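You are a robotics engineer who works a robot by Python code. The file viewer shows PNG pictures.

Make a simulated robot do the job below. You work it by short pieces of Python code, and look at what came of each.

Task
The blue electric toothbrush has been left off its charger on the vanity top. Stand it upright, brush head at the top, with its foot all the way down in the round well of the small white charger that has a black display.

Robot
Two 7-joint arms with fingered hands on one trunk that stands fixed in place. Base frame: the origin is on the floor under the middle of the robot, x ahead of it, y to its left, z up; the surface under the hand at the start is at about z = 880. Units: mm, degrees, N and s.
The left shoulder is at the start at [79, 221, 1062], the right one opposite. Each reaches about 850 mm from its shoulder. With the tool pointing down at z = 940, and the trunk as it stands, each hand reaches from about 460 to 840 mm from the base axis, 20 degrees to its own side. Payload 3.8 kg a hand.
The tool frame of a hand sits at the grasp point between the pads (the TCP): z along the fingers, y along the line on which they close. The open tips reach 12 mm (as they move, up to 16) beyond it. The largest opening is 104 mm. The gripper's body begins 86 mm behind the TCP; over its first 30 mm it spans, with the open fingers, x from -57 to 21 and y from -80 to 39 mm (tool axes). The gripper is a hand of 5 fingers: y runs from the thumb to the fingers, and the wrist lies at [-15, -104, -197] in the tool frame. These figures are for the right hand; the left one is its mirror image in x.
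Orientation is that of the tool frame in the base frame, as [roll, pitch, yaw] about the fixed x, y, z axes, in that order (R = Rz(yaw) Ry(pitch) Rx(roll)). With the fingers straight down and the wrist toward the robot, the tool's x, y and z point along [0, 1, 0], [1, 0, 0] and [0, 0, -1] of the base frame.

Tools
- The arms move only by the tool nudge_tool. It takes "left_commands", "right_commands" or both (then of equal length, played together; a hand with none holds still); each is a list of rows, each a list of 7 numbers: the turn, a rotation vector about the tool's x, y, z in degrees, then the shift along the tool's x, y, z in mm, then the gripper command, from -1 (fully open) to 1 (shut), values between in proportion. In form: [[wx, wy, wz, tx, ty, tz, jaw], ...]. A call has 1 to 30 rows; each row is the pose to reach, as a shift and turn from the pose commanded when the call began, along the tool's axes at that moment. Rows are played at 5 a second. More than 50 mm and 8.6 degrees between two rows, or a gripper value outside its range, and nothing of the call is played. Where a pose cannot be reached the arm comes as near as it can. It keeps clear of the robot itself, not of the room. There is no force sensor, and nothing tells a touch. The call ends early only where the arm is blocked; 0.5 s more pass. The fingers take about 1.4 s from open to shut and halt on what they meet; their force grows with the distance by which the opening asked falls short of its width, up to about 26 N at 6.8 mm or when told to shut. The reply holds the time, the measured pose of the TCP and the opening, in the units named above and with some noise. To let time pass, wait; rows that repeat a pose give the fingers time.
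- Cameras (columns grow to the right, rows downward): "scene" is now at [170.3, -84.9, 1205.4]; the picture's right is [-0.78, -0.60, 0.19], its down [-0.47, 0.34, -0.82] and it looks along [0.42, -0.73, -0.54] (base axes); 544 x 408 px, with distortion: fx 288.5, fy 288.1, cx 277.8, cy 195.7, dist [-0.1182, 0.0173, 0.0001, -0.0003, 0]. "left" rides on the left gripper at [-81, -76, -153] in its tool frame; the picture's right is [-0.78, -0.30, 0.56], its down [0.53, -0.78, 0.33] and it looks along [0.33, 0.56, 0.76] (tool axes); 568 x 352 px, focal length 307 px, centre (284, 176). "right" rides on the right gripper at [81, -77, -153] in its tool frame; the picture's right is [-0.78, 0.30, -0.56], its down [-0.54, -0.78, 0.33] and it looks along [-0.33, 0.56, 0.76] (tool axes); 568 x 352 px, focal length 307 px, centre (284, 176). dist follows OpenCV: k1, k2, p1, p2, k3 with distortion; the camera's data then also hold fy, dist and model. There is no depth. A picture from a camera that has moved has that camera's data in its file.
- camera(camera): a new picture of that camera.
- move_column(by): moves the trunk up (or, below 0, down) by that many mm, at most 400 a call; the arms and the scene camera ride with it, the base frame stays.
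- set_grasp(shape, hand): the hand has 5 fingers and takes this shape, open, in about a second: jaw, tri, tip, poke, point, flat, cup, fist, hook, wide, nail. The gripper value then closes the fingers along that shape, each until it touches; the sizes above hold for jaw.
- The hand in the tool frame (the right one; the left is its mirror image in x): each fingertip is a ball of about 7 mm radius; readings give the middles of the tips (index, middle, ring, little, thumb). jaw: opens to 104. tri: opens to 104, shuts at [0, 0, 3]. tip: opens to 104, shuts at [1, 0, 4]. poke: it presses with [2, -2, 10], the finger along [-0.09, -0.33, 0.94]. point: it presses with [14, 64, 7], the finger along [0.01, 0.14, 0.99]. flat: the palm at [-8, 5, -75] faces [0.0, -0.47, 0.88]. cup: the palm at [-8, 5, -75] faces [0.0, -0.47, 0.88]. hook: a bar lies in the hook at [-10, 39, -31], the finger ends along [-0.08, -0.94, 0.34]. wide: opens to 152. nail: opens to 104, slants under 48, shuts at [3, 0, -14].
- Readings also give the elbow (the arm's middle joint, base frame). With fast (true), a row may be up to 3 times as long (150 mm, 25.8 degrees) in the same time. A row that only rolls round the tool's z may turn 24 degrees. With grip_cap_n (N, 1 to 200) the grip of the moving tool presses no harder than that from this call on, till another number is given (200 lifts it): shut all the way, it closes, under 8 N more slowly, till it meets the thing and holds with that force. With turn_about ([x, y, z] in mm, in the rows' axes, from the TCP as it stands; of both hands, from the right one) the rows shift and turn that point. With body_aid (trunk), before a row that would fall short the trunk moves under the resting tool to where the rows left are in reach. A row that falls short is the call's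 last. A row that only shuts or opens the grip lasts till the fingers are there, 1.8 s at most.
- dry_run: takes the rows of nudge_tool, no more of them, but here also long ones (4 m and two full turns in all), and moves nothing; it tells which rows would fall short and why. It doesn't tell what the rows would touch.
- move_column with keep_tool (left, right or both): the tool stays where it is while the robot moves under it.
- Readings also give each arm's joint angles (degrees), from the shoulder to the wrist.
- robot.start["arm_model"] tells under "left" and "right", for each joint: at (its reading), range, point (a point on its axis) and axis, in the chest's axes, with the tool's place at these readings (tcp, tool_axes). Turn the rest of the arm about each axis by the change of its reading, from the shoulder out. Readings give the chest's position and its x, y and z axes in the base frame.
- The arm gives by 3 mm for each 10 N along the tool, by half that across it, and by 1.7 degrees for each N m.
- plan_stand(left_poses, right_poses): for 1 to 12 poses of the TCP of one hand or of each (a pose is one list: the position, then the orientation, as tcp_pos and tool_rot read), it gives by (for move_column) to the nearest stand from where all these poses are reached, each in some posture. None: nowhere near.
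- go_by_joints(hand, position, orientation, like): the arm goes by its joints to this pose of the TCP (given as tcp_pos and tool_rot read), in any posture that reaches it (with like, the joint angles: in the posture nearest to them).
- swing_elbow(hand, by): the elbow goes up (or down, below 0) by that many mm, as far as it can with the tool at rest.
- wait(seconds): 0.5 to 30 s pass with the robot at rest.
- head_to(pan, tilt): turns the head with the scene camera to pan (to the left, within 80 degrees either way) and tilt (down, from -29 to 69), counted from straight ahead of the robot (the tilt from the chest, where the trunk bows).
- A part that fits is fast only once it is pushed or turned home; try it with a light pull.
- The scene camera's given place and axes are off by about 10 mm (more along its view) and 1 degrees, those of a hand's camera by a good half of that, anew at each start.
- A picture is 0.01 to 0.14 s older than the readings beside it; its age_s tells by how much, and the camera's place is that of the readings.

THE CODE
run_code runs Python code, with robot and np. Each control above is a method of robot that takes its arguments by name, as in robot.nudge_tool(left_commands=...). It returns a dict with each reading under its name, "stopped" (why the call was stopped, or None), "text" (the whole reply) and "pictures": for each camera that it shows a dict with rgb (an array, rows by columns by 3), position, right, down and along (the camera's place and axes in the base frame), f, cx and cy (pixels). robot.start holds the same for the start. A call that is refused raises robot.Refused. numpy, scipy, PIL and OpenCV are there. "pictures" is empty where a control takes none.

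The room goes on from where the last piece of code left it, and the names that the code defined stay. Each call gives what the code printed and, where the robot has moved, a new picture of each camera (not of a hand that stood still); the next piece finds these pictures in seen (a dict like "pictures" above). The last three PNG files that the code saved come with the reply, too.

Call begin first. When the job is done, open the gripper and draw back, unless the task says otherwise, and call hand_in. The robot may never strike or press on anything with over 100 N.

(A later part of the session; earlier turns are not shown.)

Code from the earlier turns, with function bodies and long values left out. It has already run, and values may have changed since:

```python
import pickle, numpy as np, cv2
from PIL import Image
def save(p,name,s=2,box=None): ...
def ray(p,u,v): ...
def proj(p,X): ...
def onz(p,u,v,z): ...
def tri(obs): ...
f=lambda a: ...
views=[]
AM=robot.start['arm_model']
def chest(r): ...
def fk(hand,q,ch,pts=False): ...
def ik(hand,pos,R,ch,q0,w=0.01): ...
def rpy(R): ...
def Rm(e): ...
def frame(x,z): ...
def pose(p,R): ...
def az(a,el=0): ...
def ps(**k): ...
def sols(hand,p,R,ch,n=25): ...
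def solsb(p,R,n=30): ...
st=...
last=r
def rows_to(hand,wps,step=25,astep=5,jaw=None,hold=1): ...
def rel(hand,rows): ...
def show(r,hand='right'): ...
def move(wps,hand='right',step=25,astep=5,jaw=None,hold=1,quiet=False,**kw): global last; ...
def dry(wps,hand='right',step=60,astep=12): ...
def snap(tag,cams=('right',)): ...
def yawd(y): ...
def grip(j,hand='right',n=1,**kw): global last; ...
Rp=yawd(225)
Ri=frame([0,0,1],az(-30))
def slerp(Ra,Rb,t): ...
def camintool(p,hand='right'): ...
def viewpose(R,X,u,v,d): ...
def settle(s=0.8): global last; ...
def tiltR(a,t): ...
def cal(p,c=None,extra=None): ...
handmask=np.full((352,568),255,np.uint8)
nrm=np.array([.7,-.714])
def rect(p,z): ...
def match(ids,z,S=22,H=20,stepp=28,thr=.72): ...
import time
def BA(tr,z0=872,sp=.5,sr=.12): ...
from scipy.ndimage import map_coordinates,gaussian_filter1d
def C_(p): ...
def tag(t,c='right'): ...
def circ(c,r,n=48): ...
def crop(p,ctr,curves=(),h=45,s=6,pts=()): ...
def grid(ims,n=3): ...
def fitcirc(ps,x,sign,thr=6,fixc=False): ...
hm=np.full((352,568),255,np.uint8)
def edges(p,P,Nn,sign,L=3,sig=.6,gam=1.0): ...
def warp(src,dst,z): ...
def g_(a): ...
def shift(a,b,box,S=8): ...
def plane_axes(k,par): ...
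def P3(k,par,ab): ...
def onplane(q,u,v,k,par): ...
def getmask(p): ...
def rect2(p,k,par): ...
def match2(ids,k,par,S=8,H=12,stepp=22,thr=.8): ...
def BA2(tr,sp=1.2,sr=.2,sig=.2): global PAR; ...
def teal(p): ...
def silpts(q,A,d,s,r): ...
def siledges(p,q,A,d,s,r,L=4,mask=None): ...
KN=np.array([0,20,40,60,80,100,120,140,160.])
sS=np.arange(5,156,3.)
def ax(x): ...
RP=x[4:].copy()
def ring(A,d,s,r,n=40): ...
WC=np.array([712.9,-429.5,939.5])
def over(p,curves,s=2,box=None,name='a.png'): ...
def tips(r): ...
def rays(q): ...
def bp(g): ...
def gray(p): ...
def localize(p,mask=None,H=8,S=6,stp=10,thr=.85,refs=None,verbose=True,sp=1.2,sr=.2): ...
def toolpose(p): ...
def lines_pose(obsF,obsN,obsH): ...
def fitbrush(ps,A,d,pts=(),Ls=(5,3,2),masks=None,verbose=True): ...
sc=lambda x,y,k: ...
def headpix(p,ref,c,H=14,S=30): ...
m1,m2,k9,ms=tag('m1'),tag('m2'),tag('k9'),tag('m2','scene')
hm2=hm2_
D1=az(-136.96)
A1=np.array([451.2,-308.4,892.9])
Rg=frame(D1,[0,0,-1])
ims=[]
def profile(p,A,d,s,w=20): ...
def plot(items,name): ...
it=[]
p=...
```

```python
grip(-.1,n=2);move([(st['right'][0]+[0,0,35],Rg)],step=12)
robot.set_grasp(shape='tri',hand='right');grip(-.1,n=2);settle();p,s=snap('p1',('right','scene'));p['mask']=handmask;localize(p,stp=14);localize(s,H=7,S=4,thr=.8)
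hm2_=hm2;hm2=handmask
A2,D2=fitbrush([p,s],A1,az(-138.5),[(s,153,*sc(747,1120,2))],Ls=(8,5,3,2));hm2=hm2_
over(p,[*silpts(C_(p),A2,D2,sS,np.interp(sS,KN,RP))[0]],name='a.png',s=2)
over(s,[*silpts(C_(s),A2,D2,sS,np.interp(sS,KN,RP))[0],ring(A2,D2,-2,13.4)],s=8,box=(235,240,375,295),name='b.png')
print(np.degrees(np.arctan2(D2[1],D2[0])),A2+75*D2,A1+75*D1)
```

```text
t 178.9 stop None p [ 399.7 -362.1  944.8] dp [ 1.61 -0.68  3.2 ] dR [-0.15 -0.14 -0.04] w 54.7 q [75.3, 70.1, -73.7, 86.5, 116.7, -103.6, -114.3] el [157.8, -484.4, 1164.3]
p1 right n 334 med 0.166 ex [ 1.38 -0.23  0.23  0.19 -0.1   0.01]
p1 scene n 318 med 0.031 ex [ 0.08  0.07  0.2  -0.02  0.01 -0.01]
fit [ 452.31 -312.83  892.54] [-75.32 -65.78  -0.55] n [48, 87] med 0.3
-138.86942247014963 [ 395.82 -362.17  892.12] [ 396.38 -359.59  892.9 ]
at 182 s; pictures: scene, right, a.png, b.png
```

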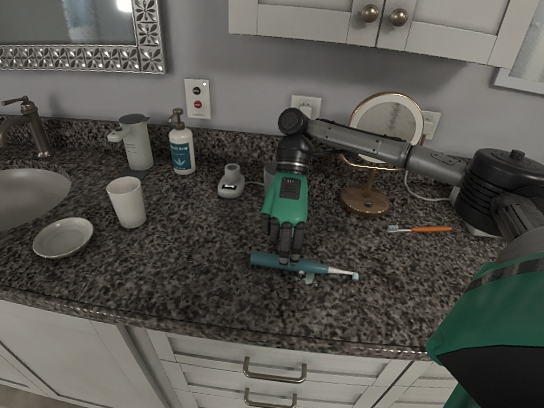

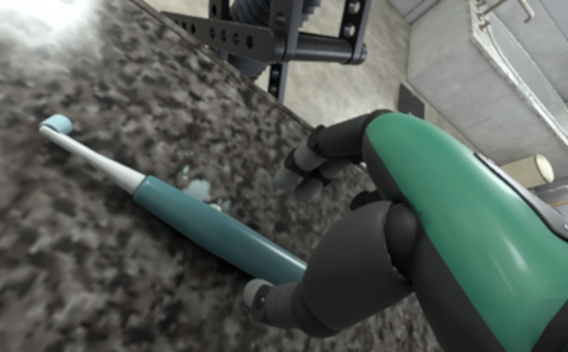

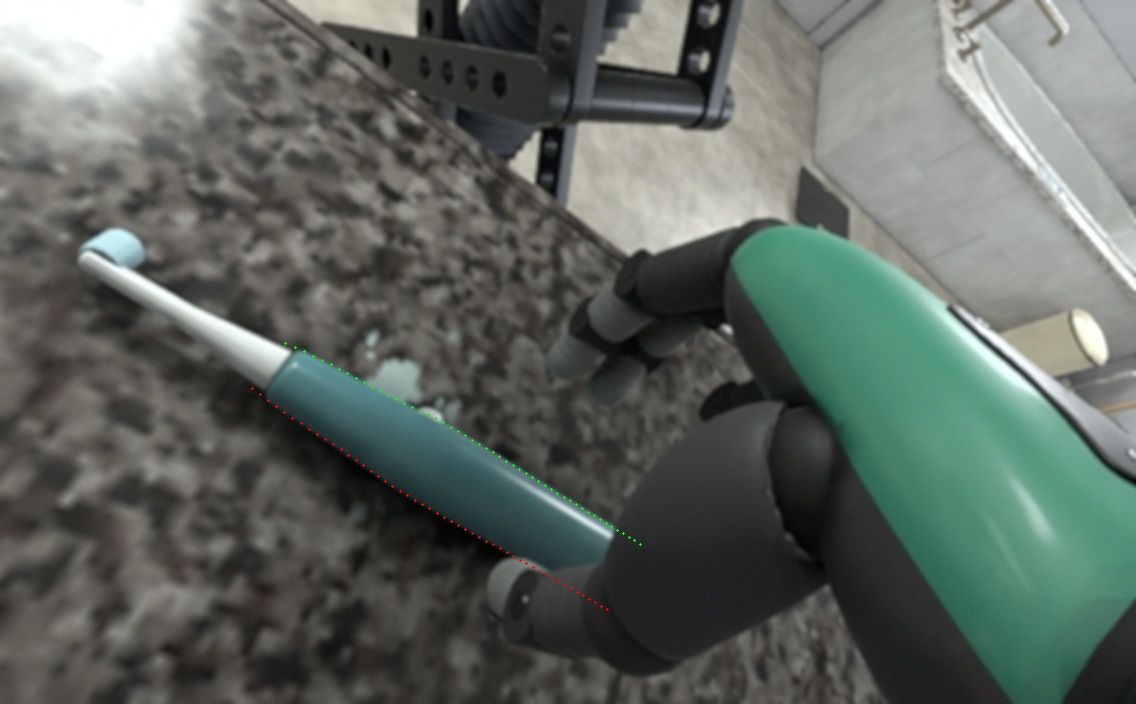

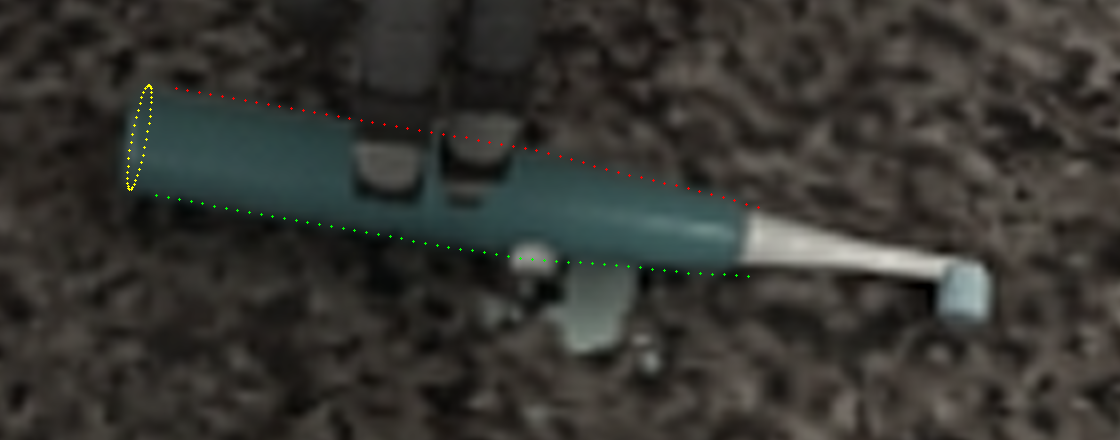

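```python
D2=az(-138.8);A2=np.array([452.3,-312.8,892.4]);Rg=frame(D2,[0,0,-1]);Gp=A2+72*D2+[0,0,1.0]
move([(Gp+[0,0,25],Rg),(Gp+[0,0,0],Rg)],step=7);settle();p=snap('p2');p['mask']=handmask;localize(p,stp=14)
tp,R=toolpose(p);a=R.T@(A2+72*D2-tp);print(tp,last['right_tcp_pos'],'axis in tool',a)
move([(st['right'][0]+Rg@[0,a[1],a[2]-1.0],Rg)],hold=2);settle();p=snap('p3');p['mask']=handmask;localize(p,stp=14)
tp,R=toolpose(p);a=R.T@(A2+72*D2-tp);print(tp,last['right_tcp_pos'],'axis in tool',a)
for j in(.2,.35):
    r=grip(j,n=2);print(j,r['right_grip_width'],r['right_fingertips'])
for c in(2,4,8):
    r=grip(1,n=3,grip_cap_n=c);settle(1);p=snap(f'p4_{c}');print(c,last['t'],last['right_grip_width'],last['right_fingertips'],last['right_tcp_pos'],headpix(p,tag('p3'),(35,85)),headpix(p,tag('p3'),(155,162)))
```

```text
t 184.1 stop None p [ 399.6 -360.4  893.5] dp [ 1.47 -0.17  0.1 ] dR [-0.22 -0.06  0.  ] w 56.3 q [73.1, 69.1, -78.5, 84.3, 116.0, -97.1, -117.0] el [159.6, -485.5, 1152.6]
p2 right n 363 med 0.171 ex [ 0.18  0.43  0.02 -0.   -0.04 -0.04]
[ 398.42 -359.46  893.38] [399.6, -360.5, 893.6] axis in tool [ 0.72 -0.38  0.98]
t 185.6 stop None p [ 399.6 -360.5  893.7] dp [1.22 0.02 0.28] dR [-0.22 -0.06  0.  ] w 56.3 q [73.1, 69.1, -78.5, 84.4, 116.0, -97.1, -117.0] el [159.6, -485.5, 1152.6]
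p3 right n 366 med 0.171 ex [ 0.15  0.41  0.05  0.01 -0.04 -0.04]
[ 398.44 -359.46  893.35] [399.6, -360.5, 893.6] axis in tool [ 0.74 -0.37  0.95]
0.2 40.6 [[8.0, 27.4, 4.7], [-9.4, 28.0, 3.8], [-25.0, -7.1, -55.8], [-36.1, -7.5, -61.5], [-0.2, -29.6, 2.8]]
0.35 34.3 [[9.1, 25.3, 3.9], [-9.4, 24.8, 3.9], [-24.9, -6.9, -55.1], [-36.7, -8.4, -62.3], [0.8, -28.8, 3.3]]
2 191.5 21.4 [[9.0, 18.8, 3.9], [-8.7, 17.3, 5.0], [-25.0, -6.4, -58.1], [-36.5, -7.9, -63.9], [0.2, -19.1, 2.9]] [399.5, -360.3, 893.7] [ 3.58 -2.89  0.99] [ 0.99 -2.07  1.  ]
4 193.3 20.8 [[9.1, 18.0, 3.9], [-8.7, 17.3, 5.0], [-24.0, -5.2, -62.5], [-37.2, -6.9, -67.2], [-0.5, -17.8, 2.7]] [399.5, -360.3, 893.7] [ 4.07 -3.2   0.99] [ 1.   -2.08  1.  ]
8 195.0 18.7 [[7.8, 17.6, 4.1], [-8.1, 16.6, 4.3], [-24.3, -4.9, -64.9], [-37.1, -5.0, -69.8], [-0.5, -17.8, 2.7]] [399.4, -360.3, 893.9] [ 4.17 -3.04  0.99] [ 1.28 -1.81  1.  ]
at 195 s; pictures: scene, right
```

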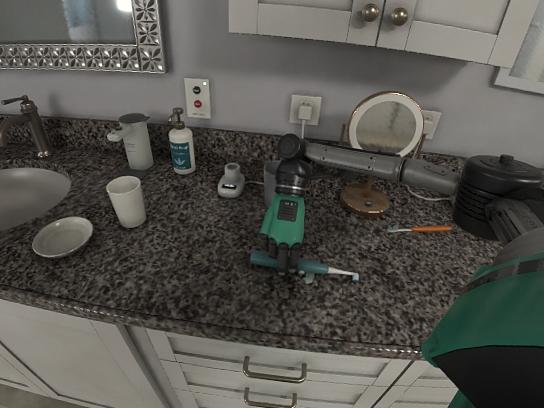

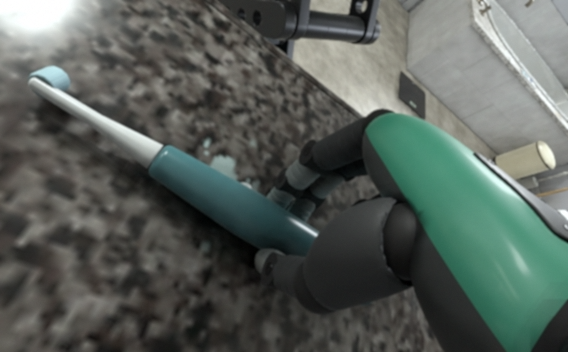

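```python
ref=tag('p4_8')
def track(p,ref=None):
    ref=ref or TR['ref'];return np.r_[headpix(p,ref,TR['h']),headpix(p,ref,TR['n'])]
TR={'ref':ref,'h':(45,80),'n':(157,158)}
move([(st['right'][0]+[0,0,12],Rg)],step=4);p,s=snap('p5',('right','scene'));save(p,'a.png',2)
print(last['right_grip_width'],last['right_fingertips'],track(p))
for k in range(3):
    settle(1.5);p=snap('p6');print(last['t'],last['right_grip_width'],last['right_fingertips'],track(p))
```

```text
t 196.0 stop None p [ 398.3 -360.1  907.6] dp [-0.08  0.42  2.18] dR [-0.29 -0.12  0.  ] w 18.1 q [73.9, 69.7, -77.6, 85.2, 116.3, -98.4, -115.9] el [159.8, -485.9, 1157.4]
18.1 [[7.8, 17.6, 4.1], [-7.6, 17.0, 5.8], [-24.3, -4.9, -64.9], [-37.1, -5.0, -69.8], [-0.5, -17.8, 2.7]] [ 1.44 -8.95  0.97  3.08 -3.08  0.98]
197.5 19.5 [[7.8, 17.6, 4.1], [-8.1, 17.8, 5.0], [-24.3, -4.9, -64.9], [-37.1, -5.0, -69.8], [-0.5, -17.8, 2.7]] [-0.39 -7.71  0.97  2.97 -2.26  0.98]
199.0 19.5 [[7.8, 17.6, 4.1], [-8.1, 17.8, 5.0], [-24.3, -4.9, -64.9], [-37.1, -5.0, -69.8], [-0.5, -17.8, 2.7]] [-0.38 -7.72  0.97  2.98 -2.26  0.98]
200.5 18.0 [[8.6, 16.4, 3.6], [-8.6, 17.3, 4.0], [-24.3, -4.9, -64.9], [-37.1, -5.0, -69.8], [-0.4, -18.5, 4.5]] [ 1.33 -8.12  0.97  3.06 -2.25  0.98]
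at 201 s; pictures: scene, right, a.png
```

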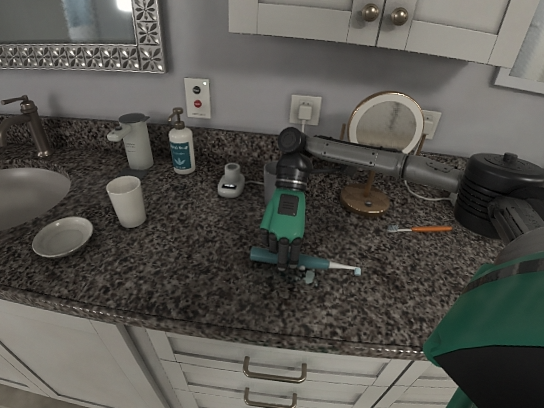

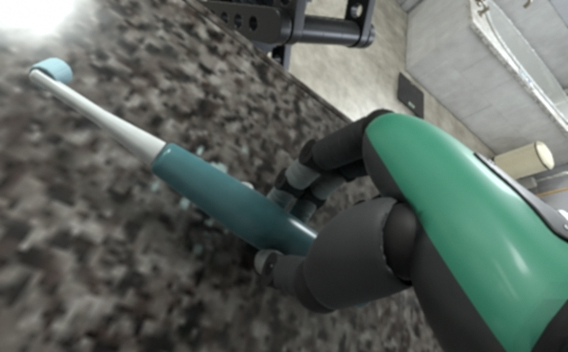

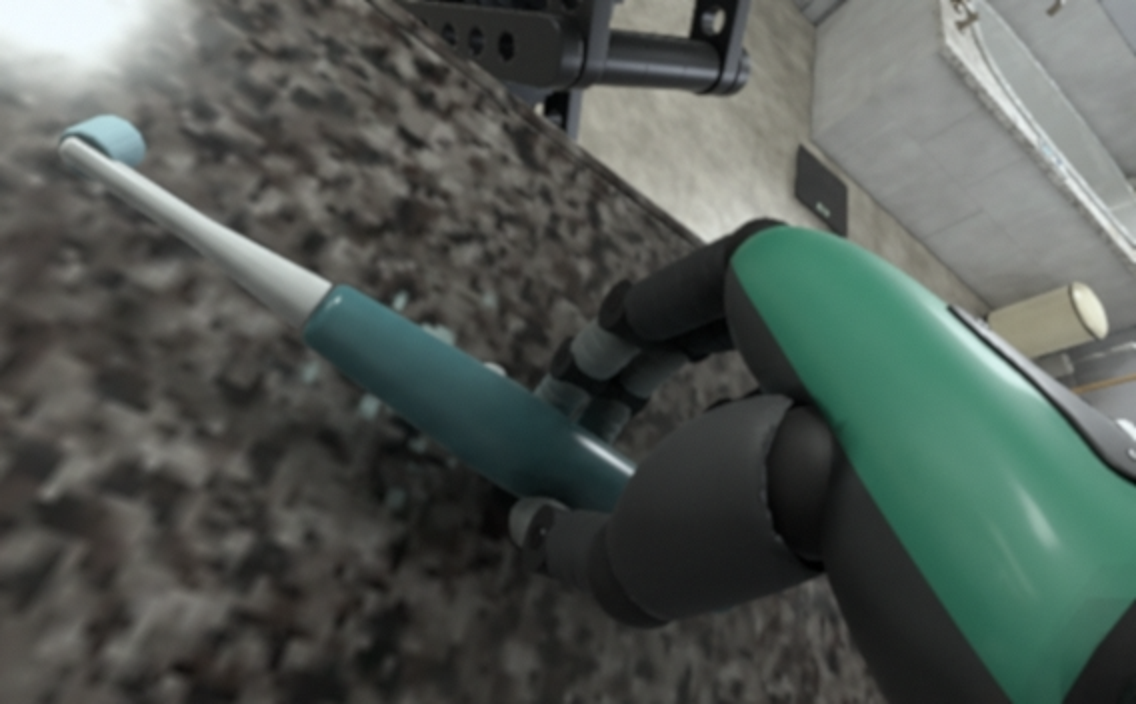

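```python
TR={'ref':p,'h':(48,73),'n':(160,156)}
for k in range(3):
    settle(2.5);p=snap('p7');print(last['t'],last['right_grip_width'],last['right_fingertips'],track(p))
```

```text
203.0 18.0 [[8.6, 16.4, 3.6], [-8.6, 17.3, 4.0], [-24.3, -4.9, -64.9], [-37.1, -5.0, -69.8], [-0.4, -18.5, 4.5]] [-1.49  2.11  0.99 -0.33  1.01  1.  ]
205.5 18.0 [[8.6, 16.4, 3.6], [-8.6, 17.3, 4.0], [-24.3, -4.9, -64.9], [-37.1, -5.0, -69.8], [-0.4, -18.5, 4.5]] [-1.46  2.09  0.99 -0.34  1.    1.  ]
208.0 18.0 [[8.6, 16.4, 3.6], [-8.6, 17.3, 4.0], [-24.3, -4.9, -64.9], [-37.1, -5.0, -69.8], [-0.4, -18.5, 4.5]] [-1.43  2.07  0.99 -0.33  1.01  1.  ]
at 208 s; pictures: scene
```

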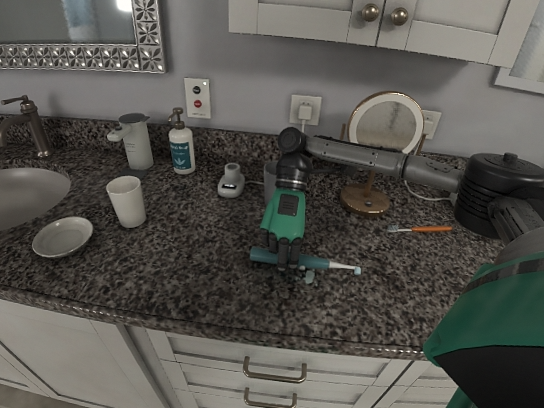

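```python
TR={'ref':p,'h':(48,75),'n':(160,157)}
path2=[(np.array([405,-360,945.]),Rg),(np.array([430,-360,970.]),slerp(Rp,Ri,.2)),(np.array([480,-365,995.]),slerp(Rp,Ri,.5)),(np.array([535,-360,1010.]),slerp(Rp,Ri,.8)),(np.array([585,-345,1020.]),Ri)]
dry(path2)
for i,w in enumerate(path2[:3]):
    move([w],step=10,astep=3);p=snap(f'q{i}');print(last['right_grip_width'],last['right_fingertips'],track(p))
save(p,'a.png')
```

```text
every row is in reach
right fingertips at the last pose, as now bent (base frame): [[580.0, -362.0, 1031.0], [580.0, -362.0, 1013.0], [531.0, -308.0, 996.0], [527.0, -306.0, 984.0], [598.0, -332.0, 1022.0]]
t 209.4 stop None p [ 406.3 -359.3  944.9] dp [ 1.3  0.7 -0.1] dR [-0.22 -0.06  0.  ] w 18.0 q [76.9, 69.4, -75.0, 85.2, 117.4, -103.1, -112.8] el [162.7, -484.9, 1161.9]
18.0 [[8.6, 16.4, 3.6], [-8.6, 17.3, 4.0], [-24.3, -4.9, -64.9], [-37.1, -5.0, -69.8], [-0.4, -18.5, 4.5]] [-0.95 -0.86  0.97  0.27  0.23  0.97]
t 211.9 stop None p [ 429.6 -358.7  971. ] dp [-0.4  1.3  1. ] dR [-0.15 -0.14  0.06] w 18.8 q [88.2, 60.0, -83.2, 89.2, 99.8, -113.6, -114.7] el [208.3, -459.1, 1177.2]
18.8 [[8.6, 16.4, 3.6], [-9.4, 18.2, 4.7], [-24.3, -4.9, -64.9], [-37.1, -5.0, -69.8], [-0.2, -18.1, 3.0]] [-5.23  1.26  0.82  0.97  2.03  0.91]
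t 215.2 stop None p [ 480.7 -364.4  994.9] dp [ 0.7  0.6 -0.1] dR [-0.08 -0.23  0.12] w 19.0 q [109.9, 44.2, -117.8, 92.2, 84.2, -110.5, -120.4] el [258.4, -403.7, 1247.0]
19.0 [[8.7, 18.3, 3.9], [-9.1, 17.4, 5.1], [-24.3, -4.9, -64.9], [-37.1, -5.0, -69.8], [0.2, -18.9, 2.9]] [ 5.15 -3.98  0.65  2.67 -3.02  0.86]
at 215 s; pictures: scene, right, a.png
```

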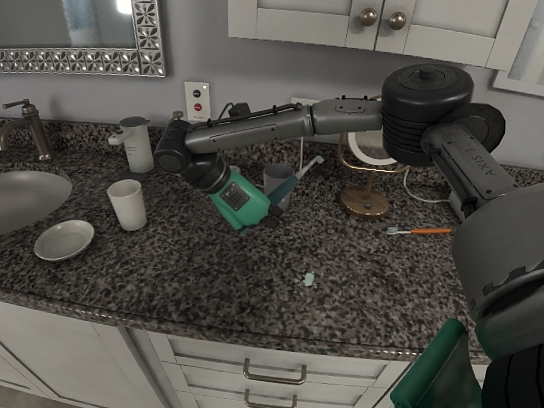

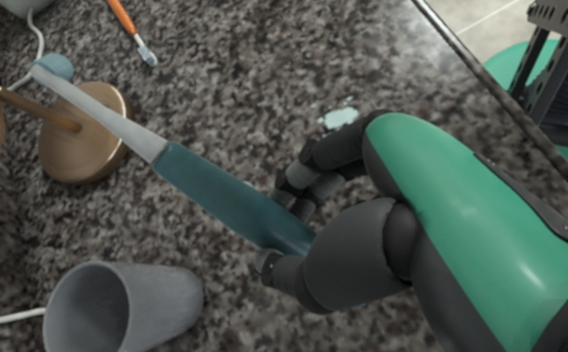

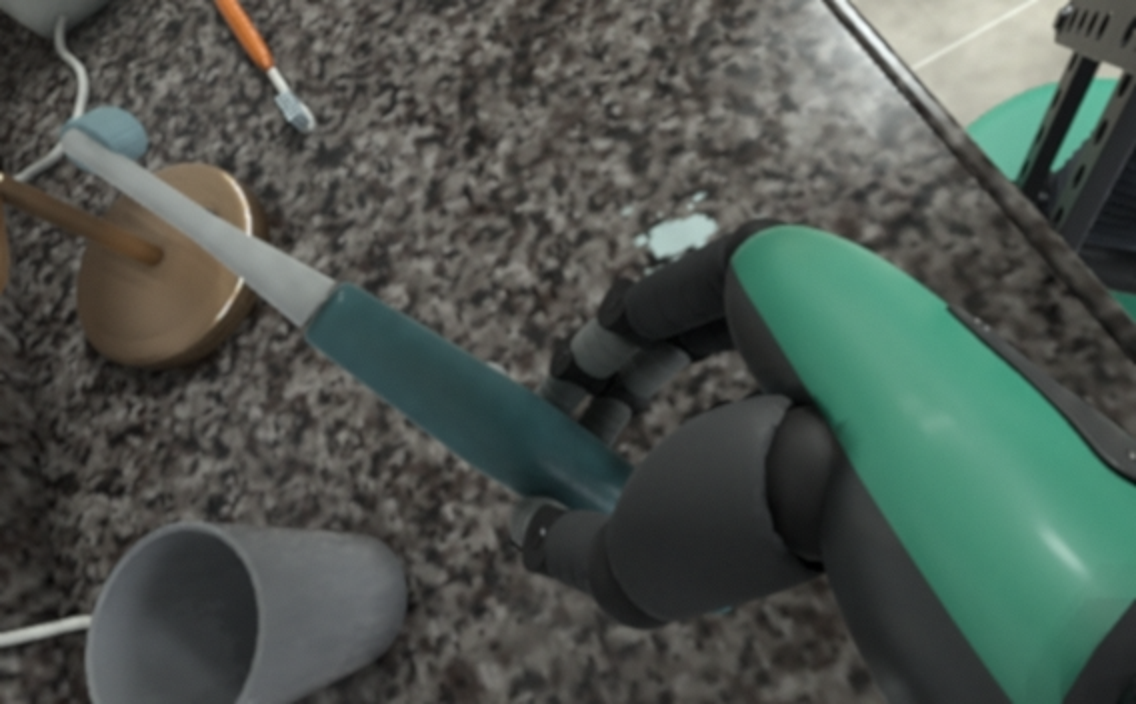

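```python
for i,w in enumerate(path2[3:]):
    move([w],step=10,astep=3);p=snap(f'q{i+3}');print(last['right_grip_width'],last['right_fingertips'])
settle(1.5);p,s=snap('q5',('right','scene'));print(last['text'])
save(p,'a.png');save(s,'b.png')
```

```text
t 218.2 stop None p [ 534.9 -360.3 1011.3] dp [-0.1 -0.3  1.3] dR [ 0.05 -0.1  -0.31] w 19.0 q [109.8, 32.6, -131.6, 94.9, 57.8, -112.4, -124.9] el [287.8, -358.8, 1248.7]
19.0 [[8.7, 18.3, 3.9], [-9.1, 17.4, 5.1], [-24.3, -4.9, -64.9], [-37.1, -5.0, -69.8], [0.2, -18.9, 2.9]]
t 220.9 stop None p [ 585.  -346.3 1021.4] dp [ 0.  -1.3  1.4] dR [-0.04  0.09 -0.  ] w 19.1 q [108.2, 23.2, -144.7, 90.4, 41.2, -109.5, -128.1] el [306.7, -322.0, 1243.4]
19.1 [[8.7, 18.3, 3.9], [-9.1, 17.4, 5.1], [-24.3, -4.9, -64.9], [-37.1, -5.0, -69.8], [0.2, -18.9, 2.9]]
t: 222.4
left_tcp_pos: [484.1, -4.9, 1258.8]
left_tool_rot: [-179.9, -0.1, 89.9]
left_grip_width: 103.9
left_shape: jaw
left_fingertips: [[-6.3, 57.5, 3.6], [10.8, 58.9, 4.8], [28.0, 59.7, -0.6], [42.9, 56.7, -19.0], [-0.8, -59.2, 1.7]]
left_joint angles: [103.1, 14.1, -55.8, 91.2, 60.0, -114.0, 62.1]
left_elbow: [315.1, 271.0, 1263.9]
right_tcp_pos: [585.0, -346.2, 1021.4]
right_tool_rot: [-161.6, -89.9, -48.4]
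right_grip_width: 19.1
right_shape: tri
right_fingertips: [[8.7, 18.3, 3.9], [-9.1, 17.4, 5.1], [-24.3, -4.9, -64.9], [-37.1, -5.0, -69.8], [0.2, -18.9, 2.9]]
right_joint angles: [108.2, 23.2, -144.7, 90.4, 41.2, -109.5, -128.1]
right_elbow: [306.7, -322.0, 1243.4]
trunk travel left (down, up): [-277.0, 180.0]
chest position: [-4.9, -0.4, 1207.1]
chest axes: [[0.9964, 0.0, -0.0843], [0.0, 1.0, 0.0002], [0.0843, -0.0001, 0.9964]]
head pan, tilt: [-40.1, 32.1]
at 222 s; pictures: scene, right, a.png, b.png
```

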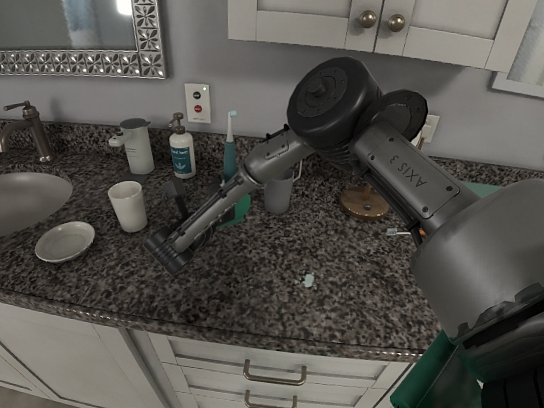

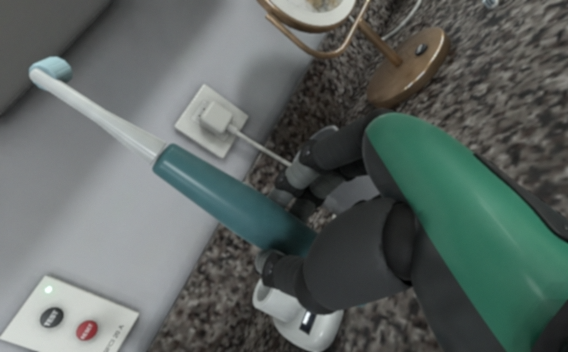

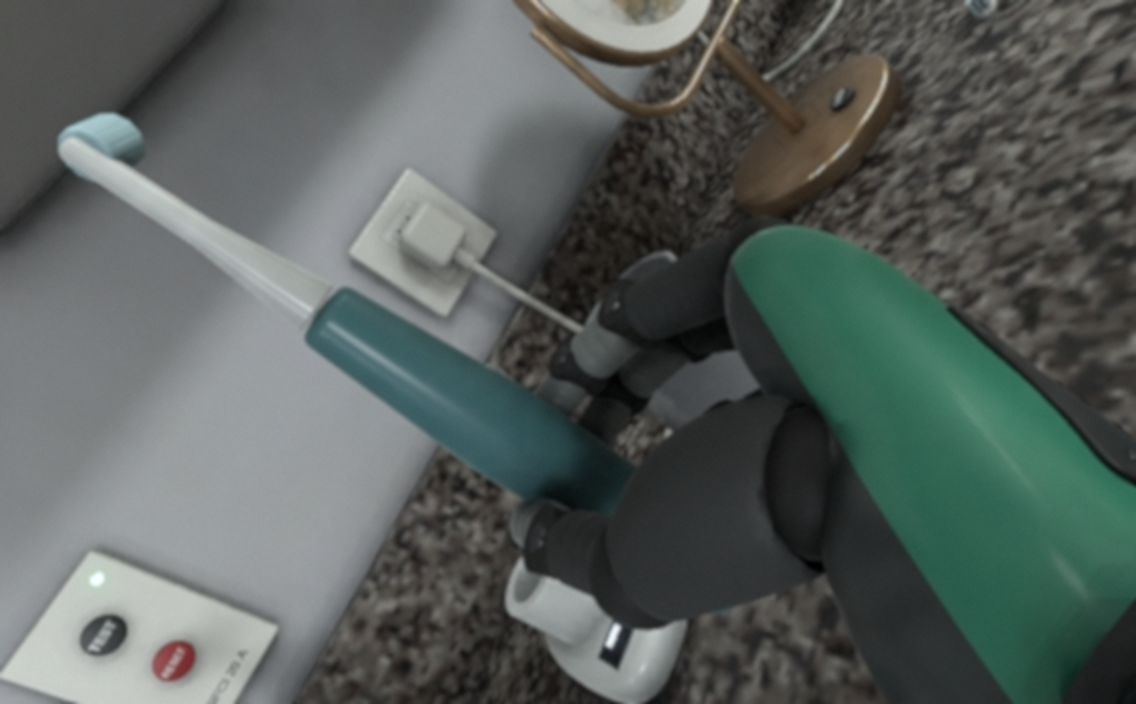

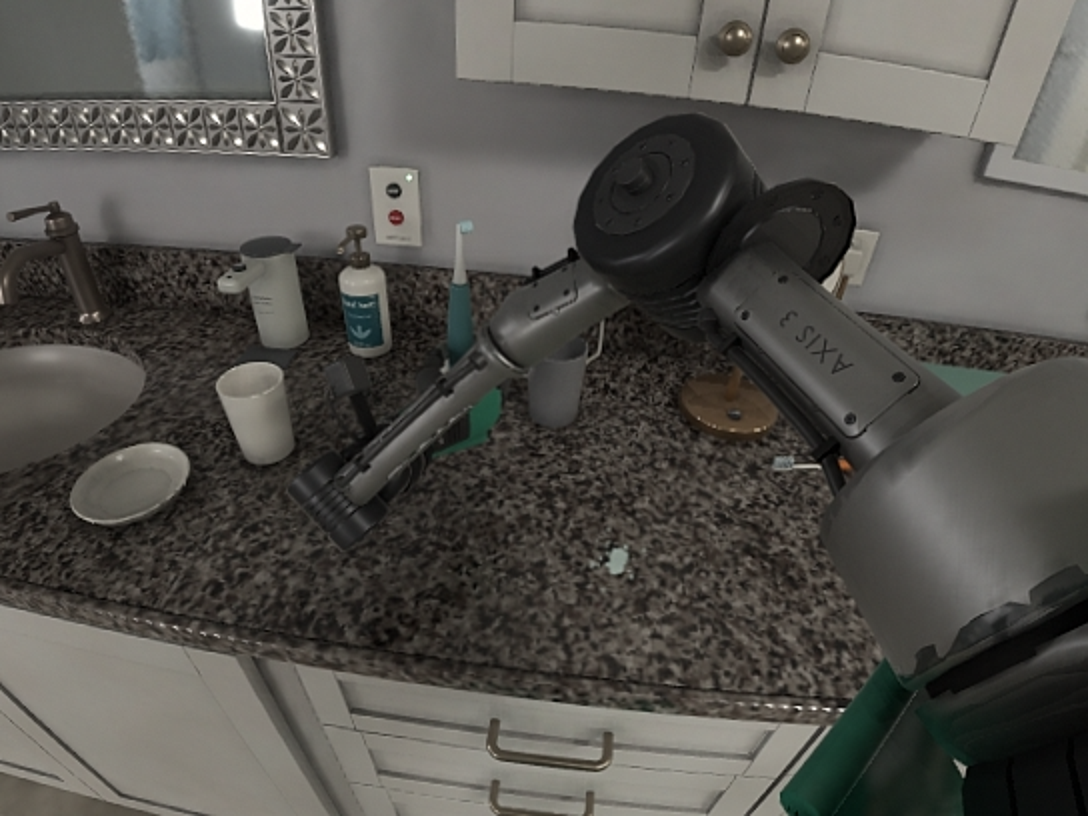

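```python
ch=chest(last)
wcup=tri([(C_(tag('c3')),770/2,150/2),(C_(views[2] if False else tag('s_c','scene')),730/2,240/2),(C_(tag('l_0','left')),400,43)]);print(wcup)
cLt=np.array([-81,-76,-153.]);cLR=np.array([[-.78,-.30,.56],[.53,-.78,.33],[.33,.56,.76]]).T
def segd(P,a,b):
    a=np.array(a,float);b=np.array(b,float);t=np.clip((P-a)@(b-a)/max((b-a)@(b-a),1e-9),0,1);return np.linalg.norm(P-a-t[:,None]*(b-a),axis=1)
def rightcaps(p,R,q0):
    q,e=ik('right',p,R,ch,q0,.02);P=fk('right',q,ch,True)[2];T=lambda v:p+R@np.array(v,float)
    return [(P[1],P[3],55),(P[3],P[5],32),(P[5],P[5],55),(P[5],T([-15,-45,-120]),38),(T([-35,-30,-110]),T([-35,25,-60]),24),(T([0,-30,-110]),T([0,25,-60]),24),(T([0,-50,-90]),T([0,-45,-40]),20),(T([0,-45,-40]),T([0,-18,3]),11),(T([81,-77,-153]),T([85,-92,-172]),25),(T([85,-92,-172]),T([0,-80,-170]),15)]
stat=[([*wcup[0][:2],890],[*wcup[0][:2],950],48),([850,-344,890],[850,-344,1050],38),([920,-230,890],[920,-230,1040],60),([579,-479,890],[579,-479,955],42)]
def leftpts(p,R,P):
    loc=np.array([[x,y,z] for x in(-15,45) for y,z in((20,0),(45,-40),(20,-85),(-30,-120))]+[[0,-20,0],[0,-50,-40],[0,-65,-90],[-85,-85,-165],[15,-104,-197]],float)
    rad=np.array([12,15,25,30]*2+[12,15,22,30,55])
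    X=p+loc@R.T;F=P[3]+np.linspace(0,1,6)[:,None]*(P[5]-P[3])
    return np.vstack([X,F]),np.r_[rad,50,40,35,35,35,40]
lm=cv2.erode(hm[:,::-1].copy(),np.ones((25,25)),borderValue=0)>0
ldt=cv2.distanceTransform(np.pad(lm,1).astype(np.uint8),cv2.DIST_L2,5)[1:-1,1:-1]
def evalL(q,caps,targets):
    p,R,P=fk('left',q,ch,True);C=p+R@cLt;A=R@cLR;X,rad=leftpts(p,R,P)
    clr=min(min((segd(X,a,b)-r-rad).min() for a,b,r in caps+stat),(X[:,2]-rad).min()-880,(800-X[:,:2]@nrm-rad).min()+100)
    c=(targets-C)@A;uv=c[:,:2]/np.maximum(c[:,2:],1)*307+[284,176]
    cl=np.clip(uv,[0,0],[567,351]);m=np.array([ldt[int(v),int(u)] if ldt[int(v),int(u)]>0 else -np.hypot(u-420,v-100)*.3 for u,v in cl])-np.linalg.norm(uv-cl,axis=1)
    L=targets[0]+np.linspace(.05,1,30)[:,None]*(C-targets[0]);los=min((segd(L,a,b)-r).min() for a,b,r in caps+stat[:1])
    v=targets[0]-C;return dict(clr=clr,m=m.min(),los=los,d=np.linalg.norm(v),az=np.degrees(np.arctan2(v[1],v[0])),el=np.degrees(np.arcsin(v[2]/np.linalg.norm(v))),C=C,p=p,R=R,uv=uv)
from scipy.optimize import differential_evolution
rg=np.array(AM['left']['range'])+[6,-6];rg[3,0]=14
res_={}
for a_ in(-30,-20):
    Rr=frame([0,0,1],az(a_));caps=rightcaps(np.r_[WC[:2],1020],Rr,np.array([98,25,-130,56,26,-90,-150.]))+rightcaps(np.r_[WC[:2],978],Rr,np.array([98,25,-130,56,26,-90,-150.]))[2:4]
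    tg=np.array([WC+[0,0,5],WC+[0,0,-35],WC+[0,0,150]])
    def cost(q):
        e=evalL(q,caps,tg);return e['d']*.1+e['az']*1+3*max(0,45-e['clr'])+max(0,8-e['m'])+3*max(0,22-e['los'])+max(0,-e['el']-35)
    t0=time.time();s=differential_evolution(cost,rg,popsize=10,maxiter=110,seed=1,tol=1e-4,polish=False)
    e=evalL(s.x,caps,tg);res_[a_]=(s.x,e);print(a_,s.fun,s.x,{k:np.round(v,1).tolist() for k,v in e.items() if k!='R'},e['R'].round(2).T,time.time()-t0)
```

```text
(array([ 721.69, -156.5 ,  977.62]), [1.2, 1.6, 1.7])
-30 -44.59908041140638 [ 86.61  -9.99 -55.93  14.41 124.79 -70.42 100.94] {'clr': 45.0, 'm': 40.0, 'los': 25.3, 'd': 470.6, 'az': -91.8, 'el': -25.4, 'C': [726.0, -4.4, 1146.1], 'p': [644.3, -174.2, 1130.4], 'uv': [[344.8, 72.9], [332.1, 51.3], [396.2, 160.6]]} [[-1.   -0.    0.07]
 [-0.06 -0.33 -0.94]
 [ 0.02 -0.94  0.33]] 25.926803588867188
-20 -45.786027216354796 [ 89.56  -8.24 -85.67  18.82 154.37 -65.73 105.84] {'clr': 46.6, 'm': 39.0, 'los': 31.3, 'd': 446.7, 'az': -90.5, 'el': -24.2, 'C': [716.1, -22.0, 1127.5], 'p': [635.0, -192.5, 1117.1], 'uv': [[368.7, 75.3], [357.7, 50.6], [413.0, 175.2]]} [[-0.98 -0.02  0.18]
 [-0.16 -0.31 -0.94]
 [ 0.07 -0.95  0.3 ]] 26.222251176834106
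at 222 s; pictures: none, as the robot has not moved
```

```python
move([([600,-355,1045],Ri),([WC[0],WC[1],1045],Ri)],step=10);settle(1);p=snap('r1');print(last['right_grip_width'],last['right_fingertips'],last['chest position'])
ch=chest(last);qL0=np.array(last['left_joint angles']);qL1=res_[-30][0].copy();qL1[3]=20
caps=rightcaps(st['right'][0],Ri,np.array(last['right_joint angles']))+[(st['right'][0]-[0,0,80],st['right'][0]+[0,0,145],15)]
wl=[]
for t in np.linspace(0,1,7)[1:]:
    q=qL0+(qL1-qL0)*t;e=evalL(q,caps,tg);wl.append((e['p'],e['R']));print(q.round(0),e['p'],e['C'],round(e['clr']),round(e['los']),e['uv'].round(0).tolist())
st['left']=[np.array(last['left_tcp_pos'],float),Rm(last['left_tool_rot']),-1]
dry(wl,hand='left')
```

```text
t 226.5 stop None p [ 712.9 -431.  1045.7] dp [ 0.  -1.5  0.7] dR [-0.08  0.39 -0.  ] w 19.1 q [94.9, 23.5, -129.7, 51.1, 26.1, -87.5, -150.3] el [313.8, -313.4, 1184.3]
19.1 [[8.7, 18.3, 3.9], [-9.1, 17.4, 5.1], [-25.2, -5.6, -66.2], [-37.1, -5.0, -69.8], [0.2, -18.9, 2.9]] [-5.0, -0.6, 1205.9]
[ 101.   10.  -56.   79.   71. -107.   68.] [ 491.47  -53.84 1229.06] [ 461.77  -98.66 1410.32] 202 -10 [[500.0, 5.0], [491.0, 23.0], [551.0, -95.0]]
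[  98.    6.  -56.   67.   82. -100.   75.] [ 498.65 -100.75 1208.13] [ 521.61 -102.96 1395.78] 152 -11 [[432.0, 10.0], [419.0, 24.0], [500.0, -70.0]]
[ 95.   2. -56.  56.  92. -92.  81.] [ 511.44 -142.72 1196.35] [ 583.03  -98.6  1365.68] 109 -12 [[389.0, 4.0], [373.0, 14.0], [475.0, -46.0]]
[ 92.  -2. -56.  44. 103. -85.  88.] [ 535.57 -175.78 1188.43] [ 640.37  -85.44 1317.28] 69 0 [[366.0, -2.0], [347.0, -1.0], [464.0, -8.0]]
[ 89.  -6. -56.  32. 114. -78.  94.] [ 572.8  -195.98 1176.35] [ 686.4   -64.27 1250.47] 32 4 [[356.0, 4.0], [337.0, -6.0], [448.0, 52.0]]
[ 87. -10. -56.  20. 125. -70. 101.] [ 619.87 -199.97 1151.78] [ 713.88  -36.78 1168.52] 24 7 [[347.0, 30.0], [332.0, 8.0], [410.0, 119.0]]
every row is in reach
left fingertips at the last pose, as now bent (base frame): [[623.0, -223.0, 1101.0], [606.0, -223.0, 1100.0], [589.0, -218.0, 1098.0], [575.0, -199.0, 1094.0], [621.0, -181.0, 1210.0]]
at 228 s; pictures: scene, right
```

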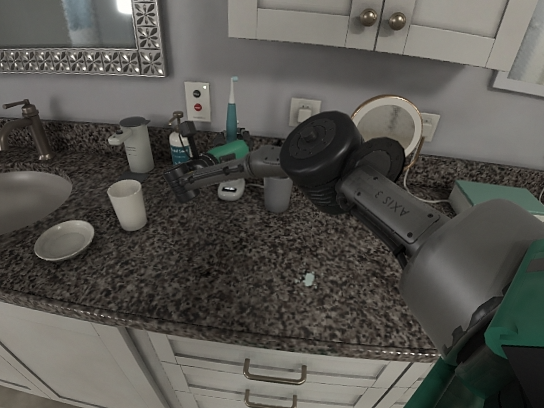

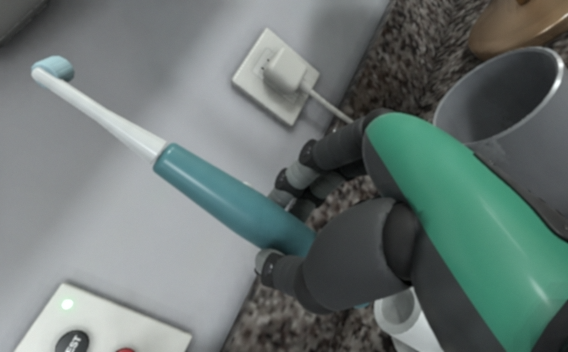

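```python
caps2=caps+rightcaps(np.r_[WC[:2],1020],Ri,np.array(last['right_joint angles']))+rightcaps(np.r_[WC[:2],978],Ri,np.array(last['right_joint angles']))[2:4]
tg=np.array([WC+[0,0,5],WC+[0,0,-45],WC+[0,0,150],WC+[0,0,230]])
def cost(q):
    e=evalL(q,caps2,tg);return e['d']*.1+e['az']*1+3*max(0,50-e['clr'])+max(0,25-e['m'])+3*max(0,20-e['los'])+max(0,-e['el']-35)+.02*np.abs(q-res_[-30][0]).sum()
rg[3,0]=16
bd=np.c_[np.maximum(rg[:,0],res_[-30][0]-35),np.minimum(rg[:,1],res_[-30][0]+35)]
s=differential_evolution(cost,bd,popsize=10,maxiter=80,seed=1,tol=1e-4,polish=False);qL1=s.x
e=evalL(qL1,caps2,tg);print(qL1,{k:np.round(v,1).tolist() for k,v in e.items() if k!='R'})
wl=[]
for t in np.linspace(0,1,7)[1:]:
    q=qL0+(qL1-qL0)*t;q[1]+=9*np.sin(np.pi*t**2);e=evalL(q,caps,tg);wl.append((e['p'],e['R']));print(q.round(0),e['p'],e['C'],round(e['clr']),round(e['los']))
dry(wl,hand='left')
```

```text
[ 86.    10.82 -57.6   16.2  124.35 -81.17 101.89] {'clr': 147.8, 'm': 26.4, 'los': 19.8, 'd': 681.5, 'az': -93.5, 'el': -15.4, 'C': [753.6, 226.4, 1125.2], 'p': [698.1, 47.8, 1097.3], 'uv': [[339.5, 172.7], [331.2, 152.7], [365.9, 236.5], [382.3, 276.0]]}
[ 100.   14.  -56.   79.   71. -109.   69.] [ 510.15  -11.72 1225.78] [ 489.43  -62.58 1406.69] 230 -16
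[  98.   16.  -56.   66.   82. -103.   75.] [ 544.56   -1.32 1198.41] [ 578.35   -7.23 1384.33] 216 -3
[ 95.  19. -57.  54.  92. -98.  82.] [ 587.57   28.15 1175.98] [ 659.28   79.75 1343.13] 230 11
[ 92.  21. -57.  41. 103. -92.  89.] [ 633.37   66.83 1154.22] [ 715.83  177.29 1283.62] 213 16
[ 89.  19. -57.  29. 114. -87.  95.] [ 672.57   82.63 1129.  ] [ 744.78  237.69 1209.55] 183 19
[ 86.  11. -58.  16. 124. -81. 102.] [ 698.07   47.84 1097.27] [ 753.58  226.4  1125.18] 148 20
every row is in reach
left fingertips at the last pose, as now bent (base frame): [[698.0, 32.0, 1043.0], [682.0, 28.0, 1045.0], [664.0, 28.0, 1045.0], [646.0, 45.0, 1045.0], [703.0, 61.0, 1156.0]]
at 228 s; pictures: scene
```

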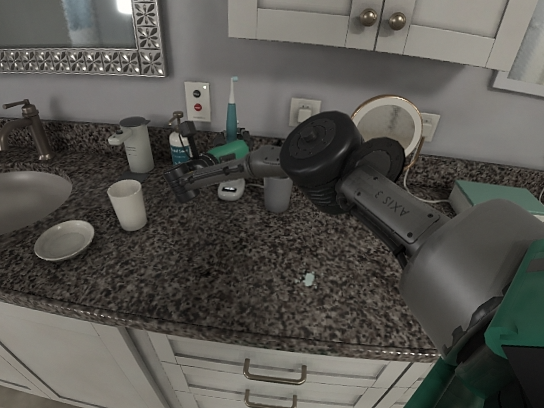

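```python
grip(.7,hand='left',n=1)
move(wl,hand='left',step=30,astep=6);settle(1);l=snap('r2',('left',));save(l,'a.png',2);print(last['chest position'],last['right_tcp_pos'],last['right_fingertips'])
```

```text
t 235.7 stop None p [ 697.1   49.3 1099.1] dp [-0.97  1.46  1.83] dR [-0.44  0.15  0.12] w 14.3 q [82.3, 11.3, -41.0, 21.7, 108.4, -82.3, 105.6] el [326.6, 260.1, 1158.1]
[-3.0, -0.3, 1203.6] [712.5, -430.8, 1046.0] [[8.9, 17.2, 4.6], [-9.1, 17.4, 5.1], [-25.6, -5.1, -66.1], [-37.1, -5.0, -69.8], [0.2, -18.9, 2.9]]
at 237 s; pictures: scene, left, a.png
```

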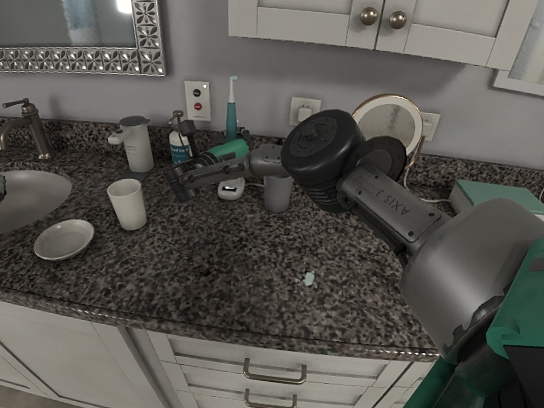

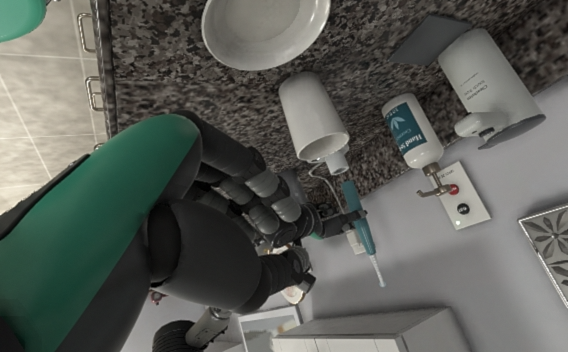

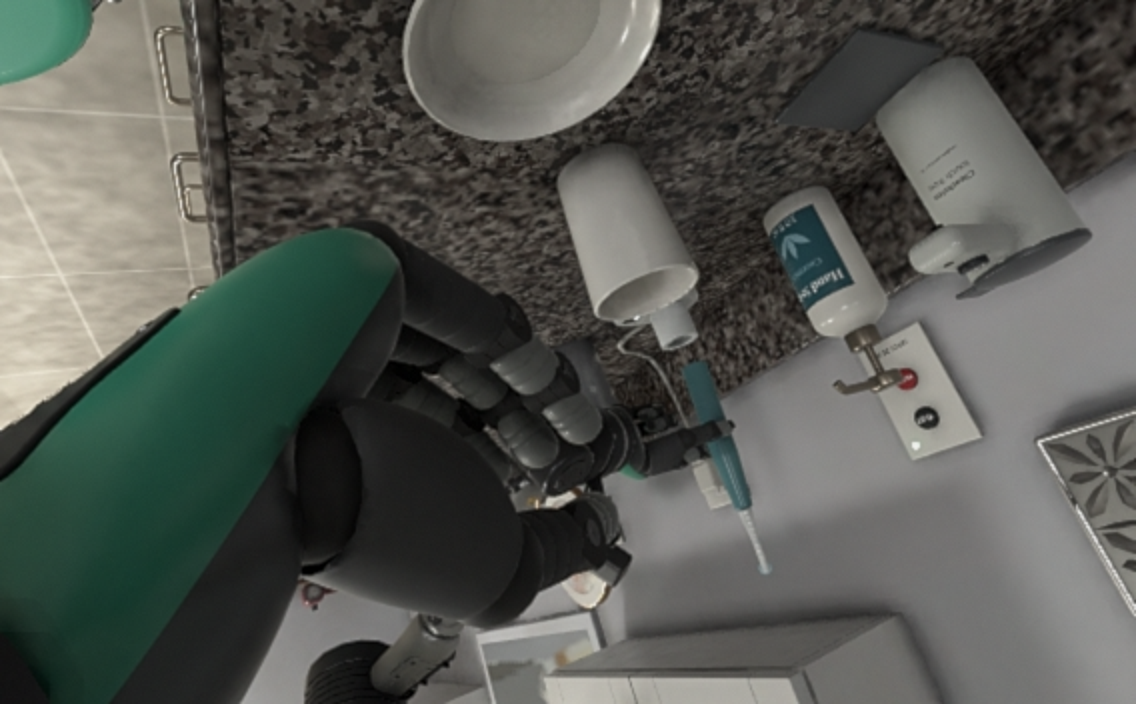

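```python
ch=chest(last)
for q in ([86,0,-57.6,16.2,124,-76,101.5],[87,-5,-57.6,16.2,124,-76,101.5],[88,-8,-57.6,16.2,124,-70,101.5],[87,-6,-57.6,16.2,124,-68,101.5]):
    e=evalL(np.array(q,float),caps2,tg);print(q,{k:np.round(v,0).tolist() for k,v in e.items() if k!='R'})
e=evalL(np.array([87,-6,-57.6,16.2,124,-68,101.5]),caps2,tg)
dry([(e['p'],e['R'])],hand='left')
```

```text
[86, 0, -57.6, 16.2, 124, -76, 101.5] {'clr': 89.0, 'm': 51.0, 'los': 14.0, 'd': 560.0, 'az': -94.0, 'el': -19.0, 'C': [749.0, 99.0, 1128.0], 'p': [676.0, -74.0, 1102.0], 'uv': [[352.0, 136.0], [340.0, 113.0], [390.0, 212.0], [414.0, 260.0]]}
[87, -5, -57.6, 16.2, 124, -76, 101.5] {'clr': 62.0, 'm': 63.0, 'los': 11.0, 'd': 507.0, 'az': -93.0, 'el': -23.0, 'C': [737.0, 37.0, 1142.0], 'p': [650.0, -129.0, 1117.0], 'uv': [[367.0, 99.0], [352.0, 74.0], [414.0, 182.0], [444.0, 235.0]]}
[88, -8, -57.6, 16.2, 124, -70, 101.5] {'clr': 46.0, 'm': 53.0, 'los': 9.0, 'd': 489.0, 'az': -93.0, 'el': -26.0, 'C': [733.0, 9.0, 1160.0], 'p': [655.0, -161.0, 1134.0], 'uv': [[337.0, 89.0], [321.0, 64.0], [388.0, 170.0], [421.0, 223.0]]}
[87, -6, -57.6, 16.2, 124, -68, 101.5] {'clr': 57.0, 'm': 39.0, 'los': 11.0, 'd': 509.0, 'az': -93.0, 'el': -24.0, 'C': [741.0, 37.0, 1148.0], 'p': [674.0, -139.0, 1123.0], 'uv': [[324.0, 113.0], [310.0, 89.0], [370.0, 192.0], [400.0, 242.0]]}
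every row is in reach
left fingertips at the last pose, as now bent (base frame): [[679.0, -146.0, 1113.0], [662.0, -147.0, 1112.0], [646.0, -145.0, 1111.0], [629.0, -136.0, 1107.0], [673.0, -136.0, 1141.0]]
at 237 s; pictures: scene
```

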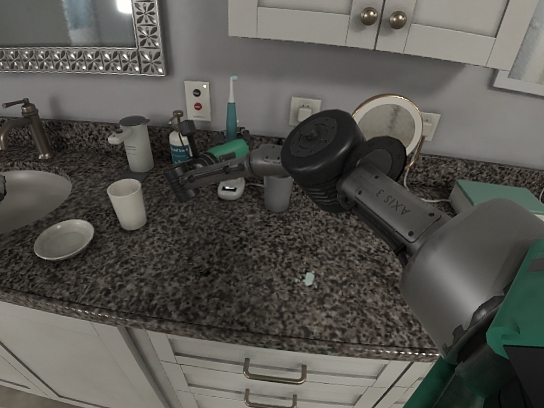

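```python
e=evalL(np.array([87.5,-7,-57.6,16.2,124,-73,101.5]),caps2,tg)
move([(e['p'],e['R'])],hand='left',step=20,astep=4);settle(1.5);p,l,s=snap('r3',('right','left','scene'))
print(last['chest position'],last['right_tcp_pos'],last['right_fingertips'])
save(l,'a.png',2)
```

```text
t 239.5 stop None p [ 649.5 -148.7 1126.1] dp [0.31 1.97 0.15] dR [-0.1   0.01  0.53] w 14.3 q [85.7, -8.3, -43.8, 15.9, 109.9, -74.5, 102.1] el [320.1, 161.2, 1176.9]
[-4.6, -1.2, 1205.8] [712.5, -430.9, 1045.9] [[8.6, 18.0, 3.6], [-9.5, 17.1, 3.6], [-25.6, -5.1, -66.1], [-37.1, -5.0, -69.8], [0.7, -17.1, 2.3]]
at 241 s; pictures: scene, left, a.png
```

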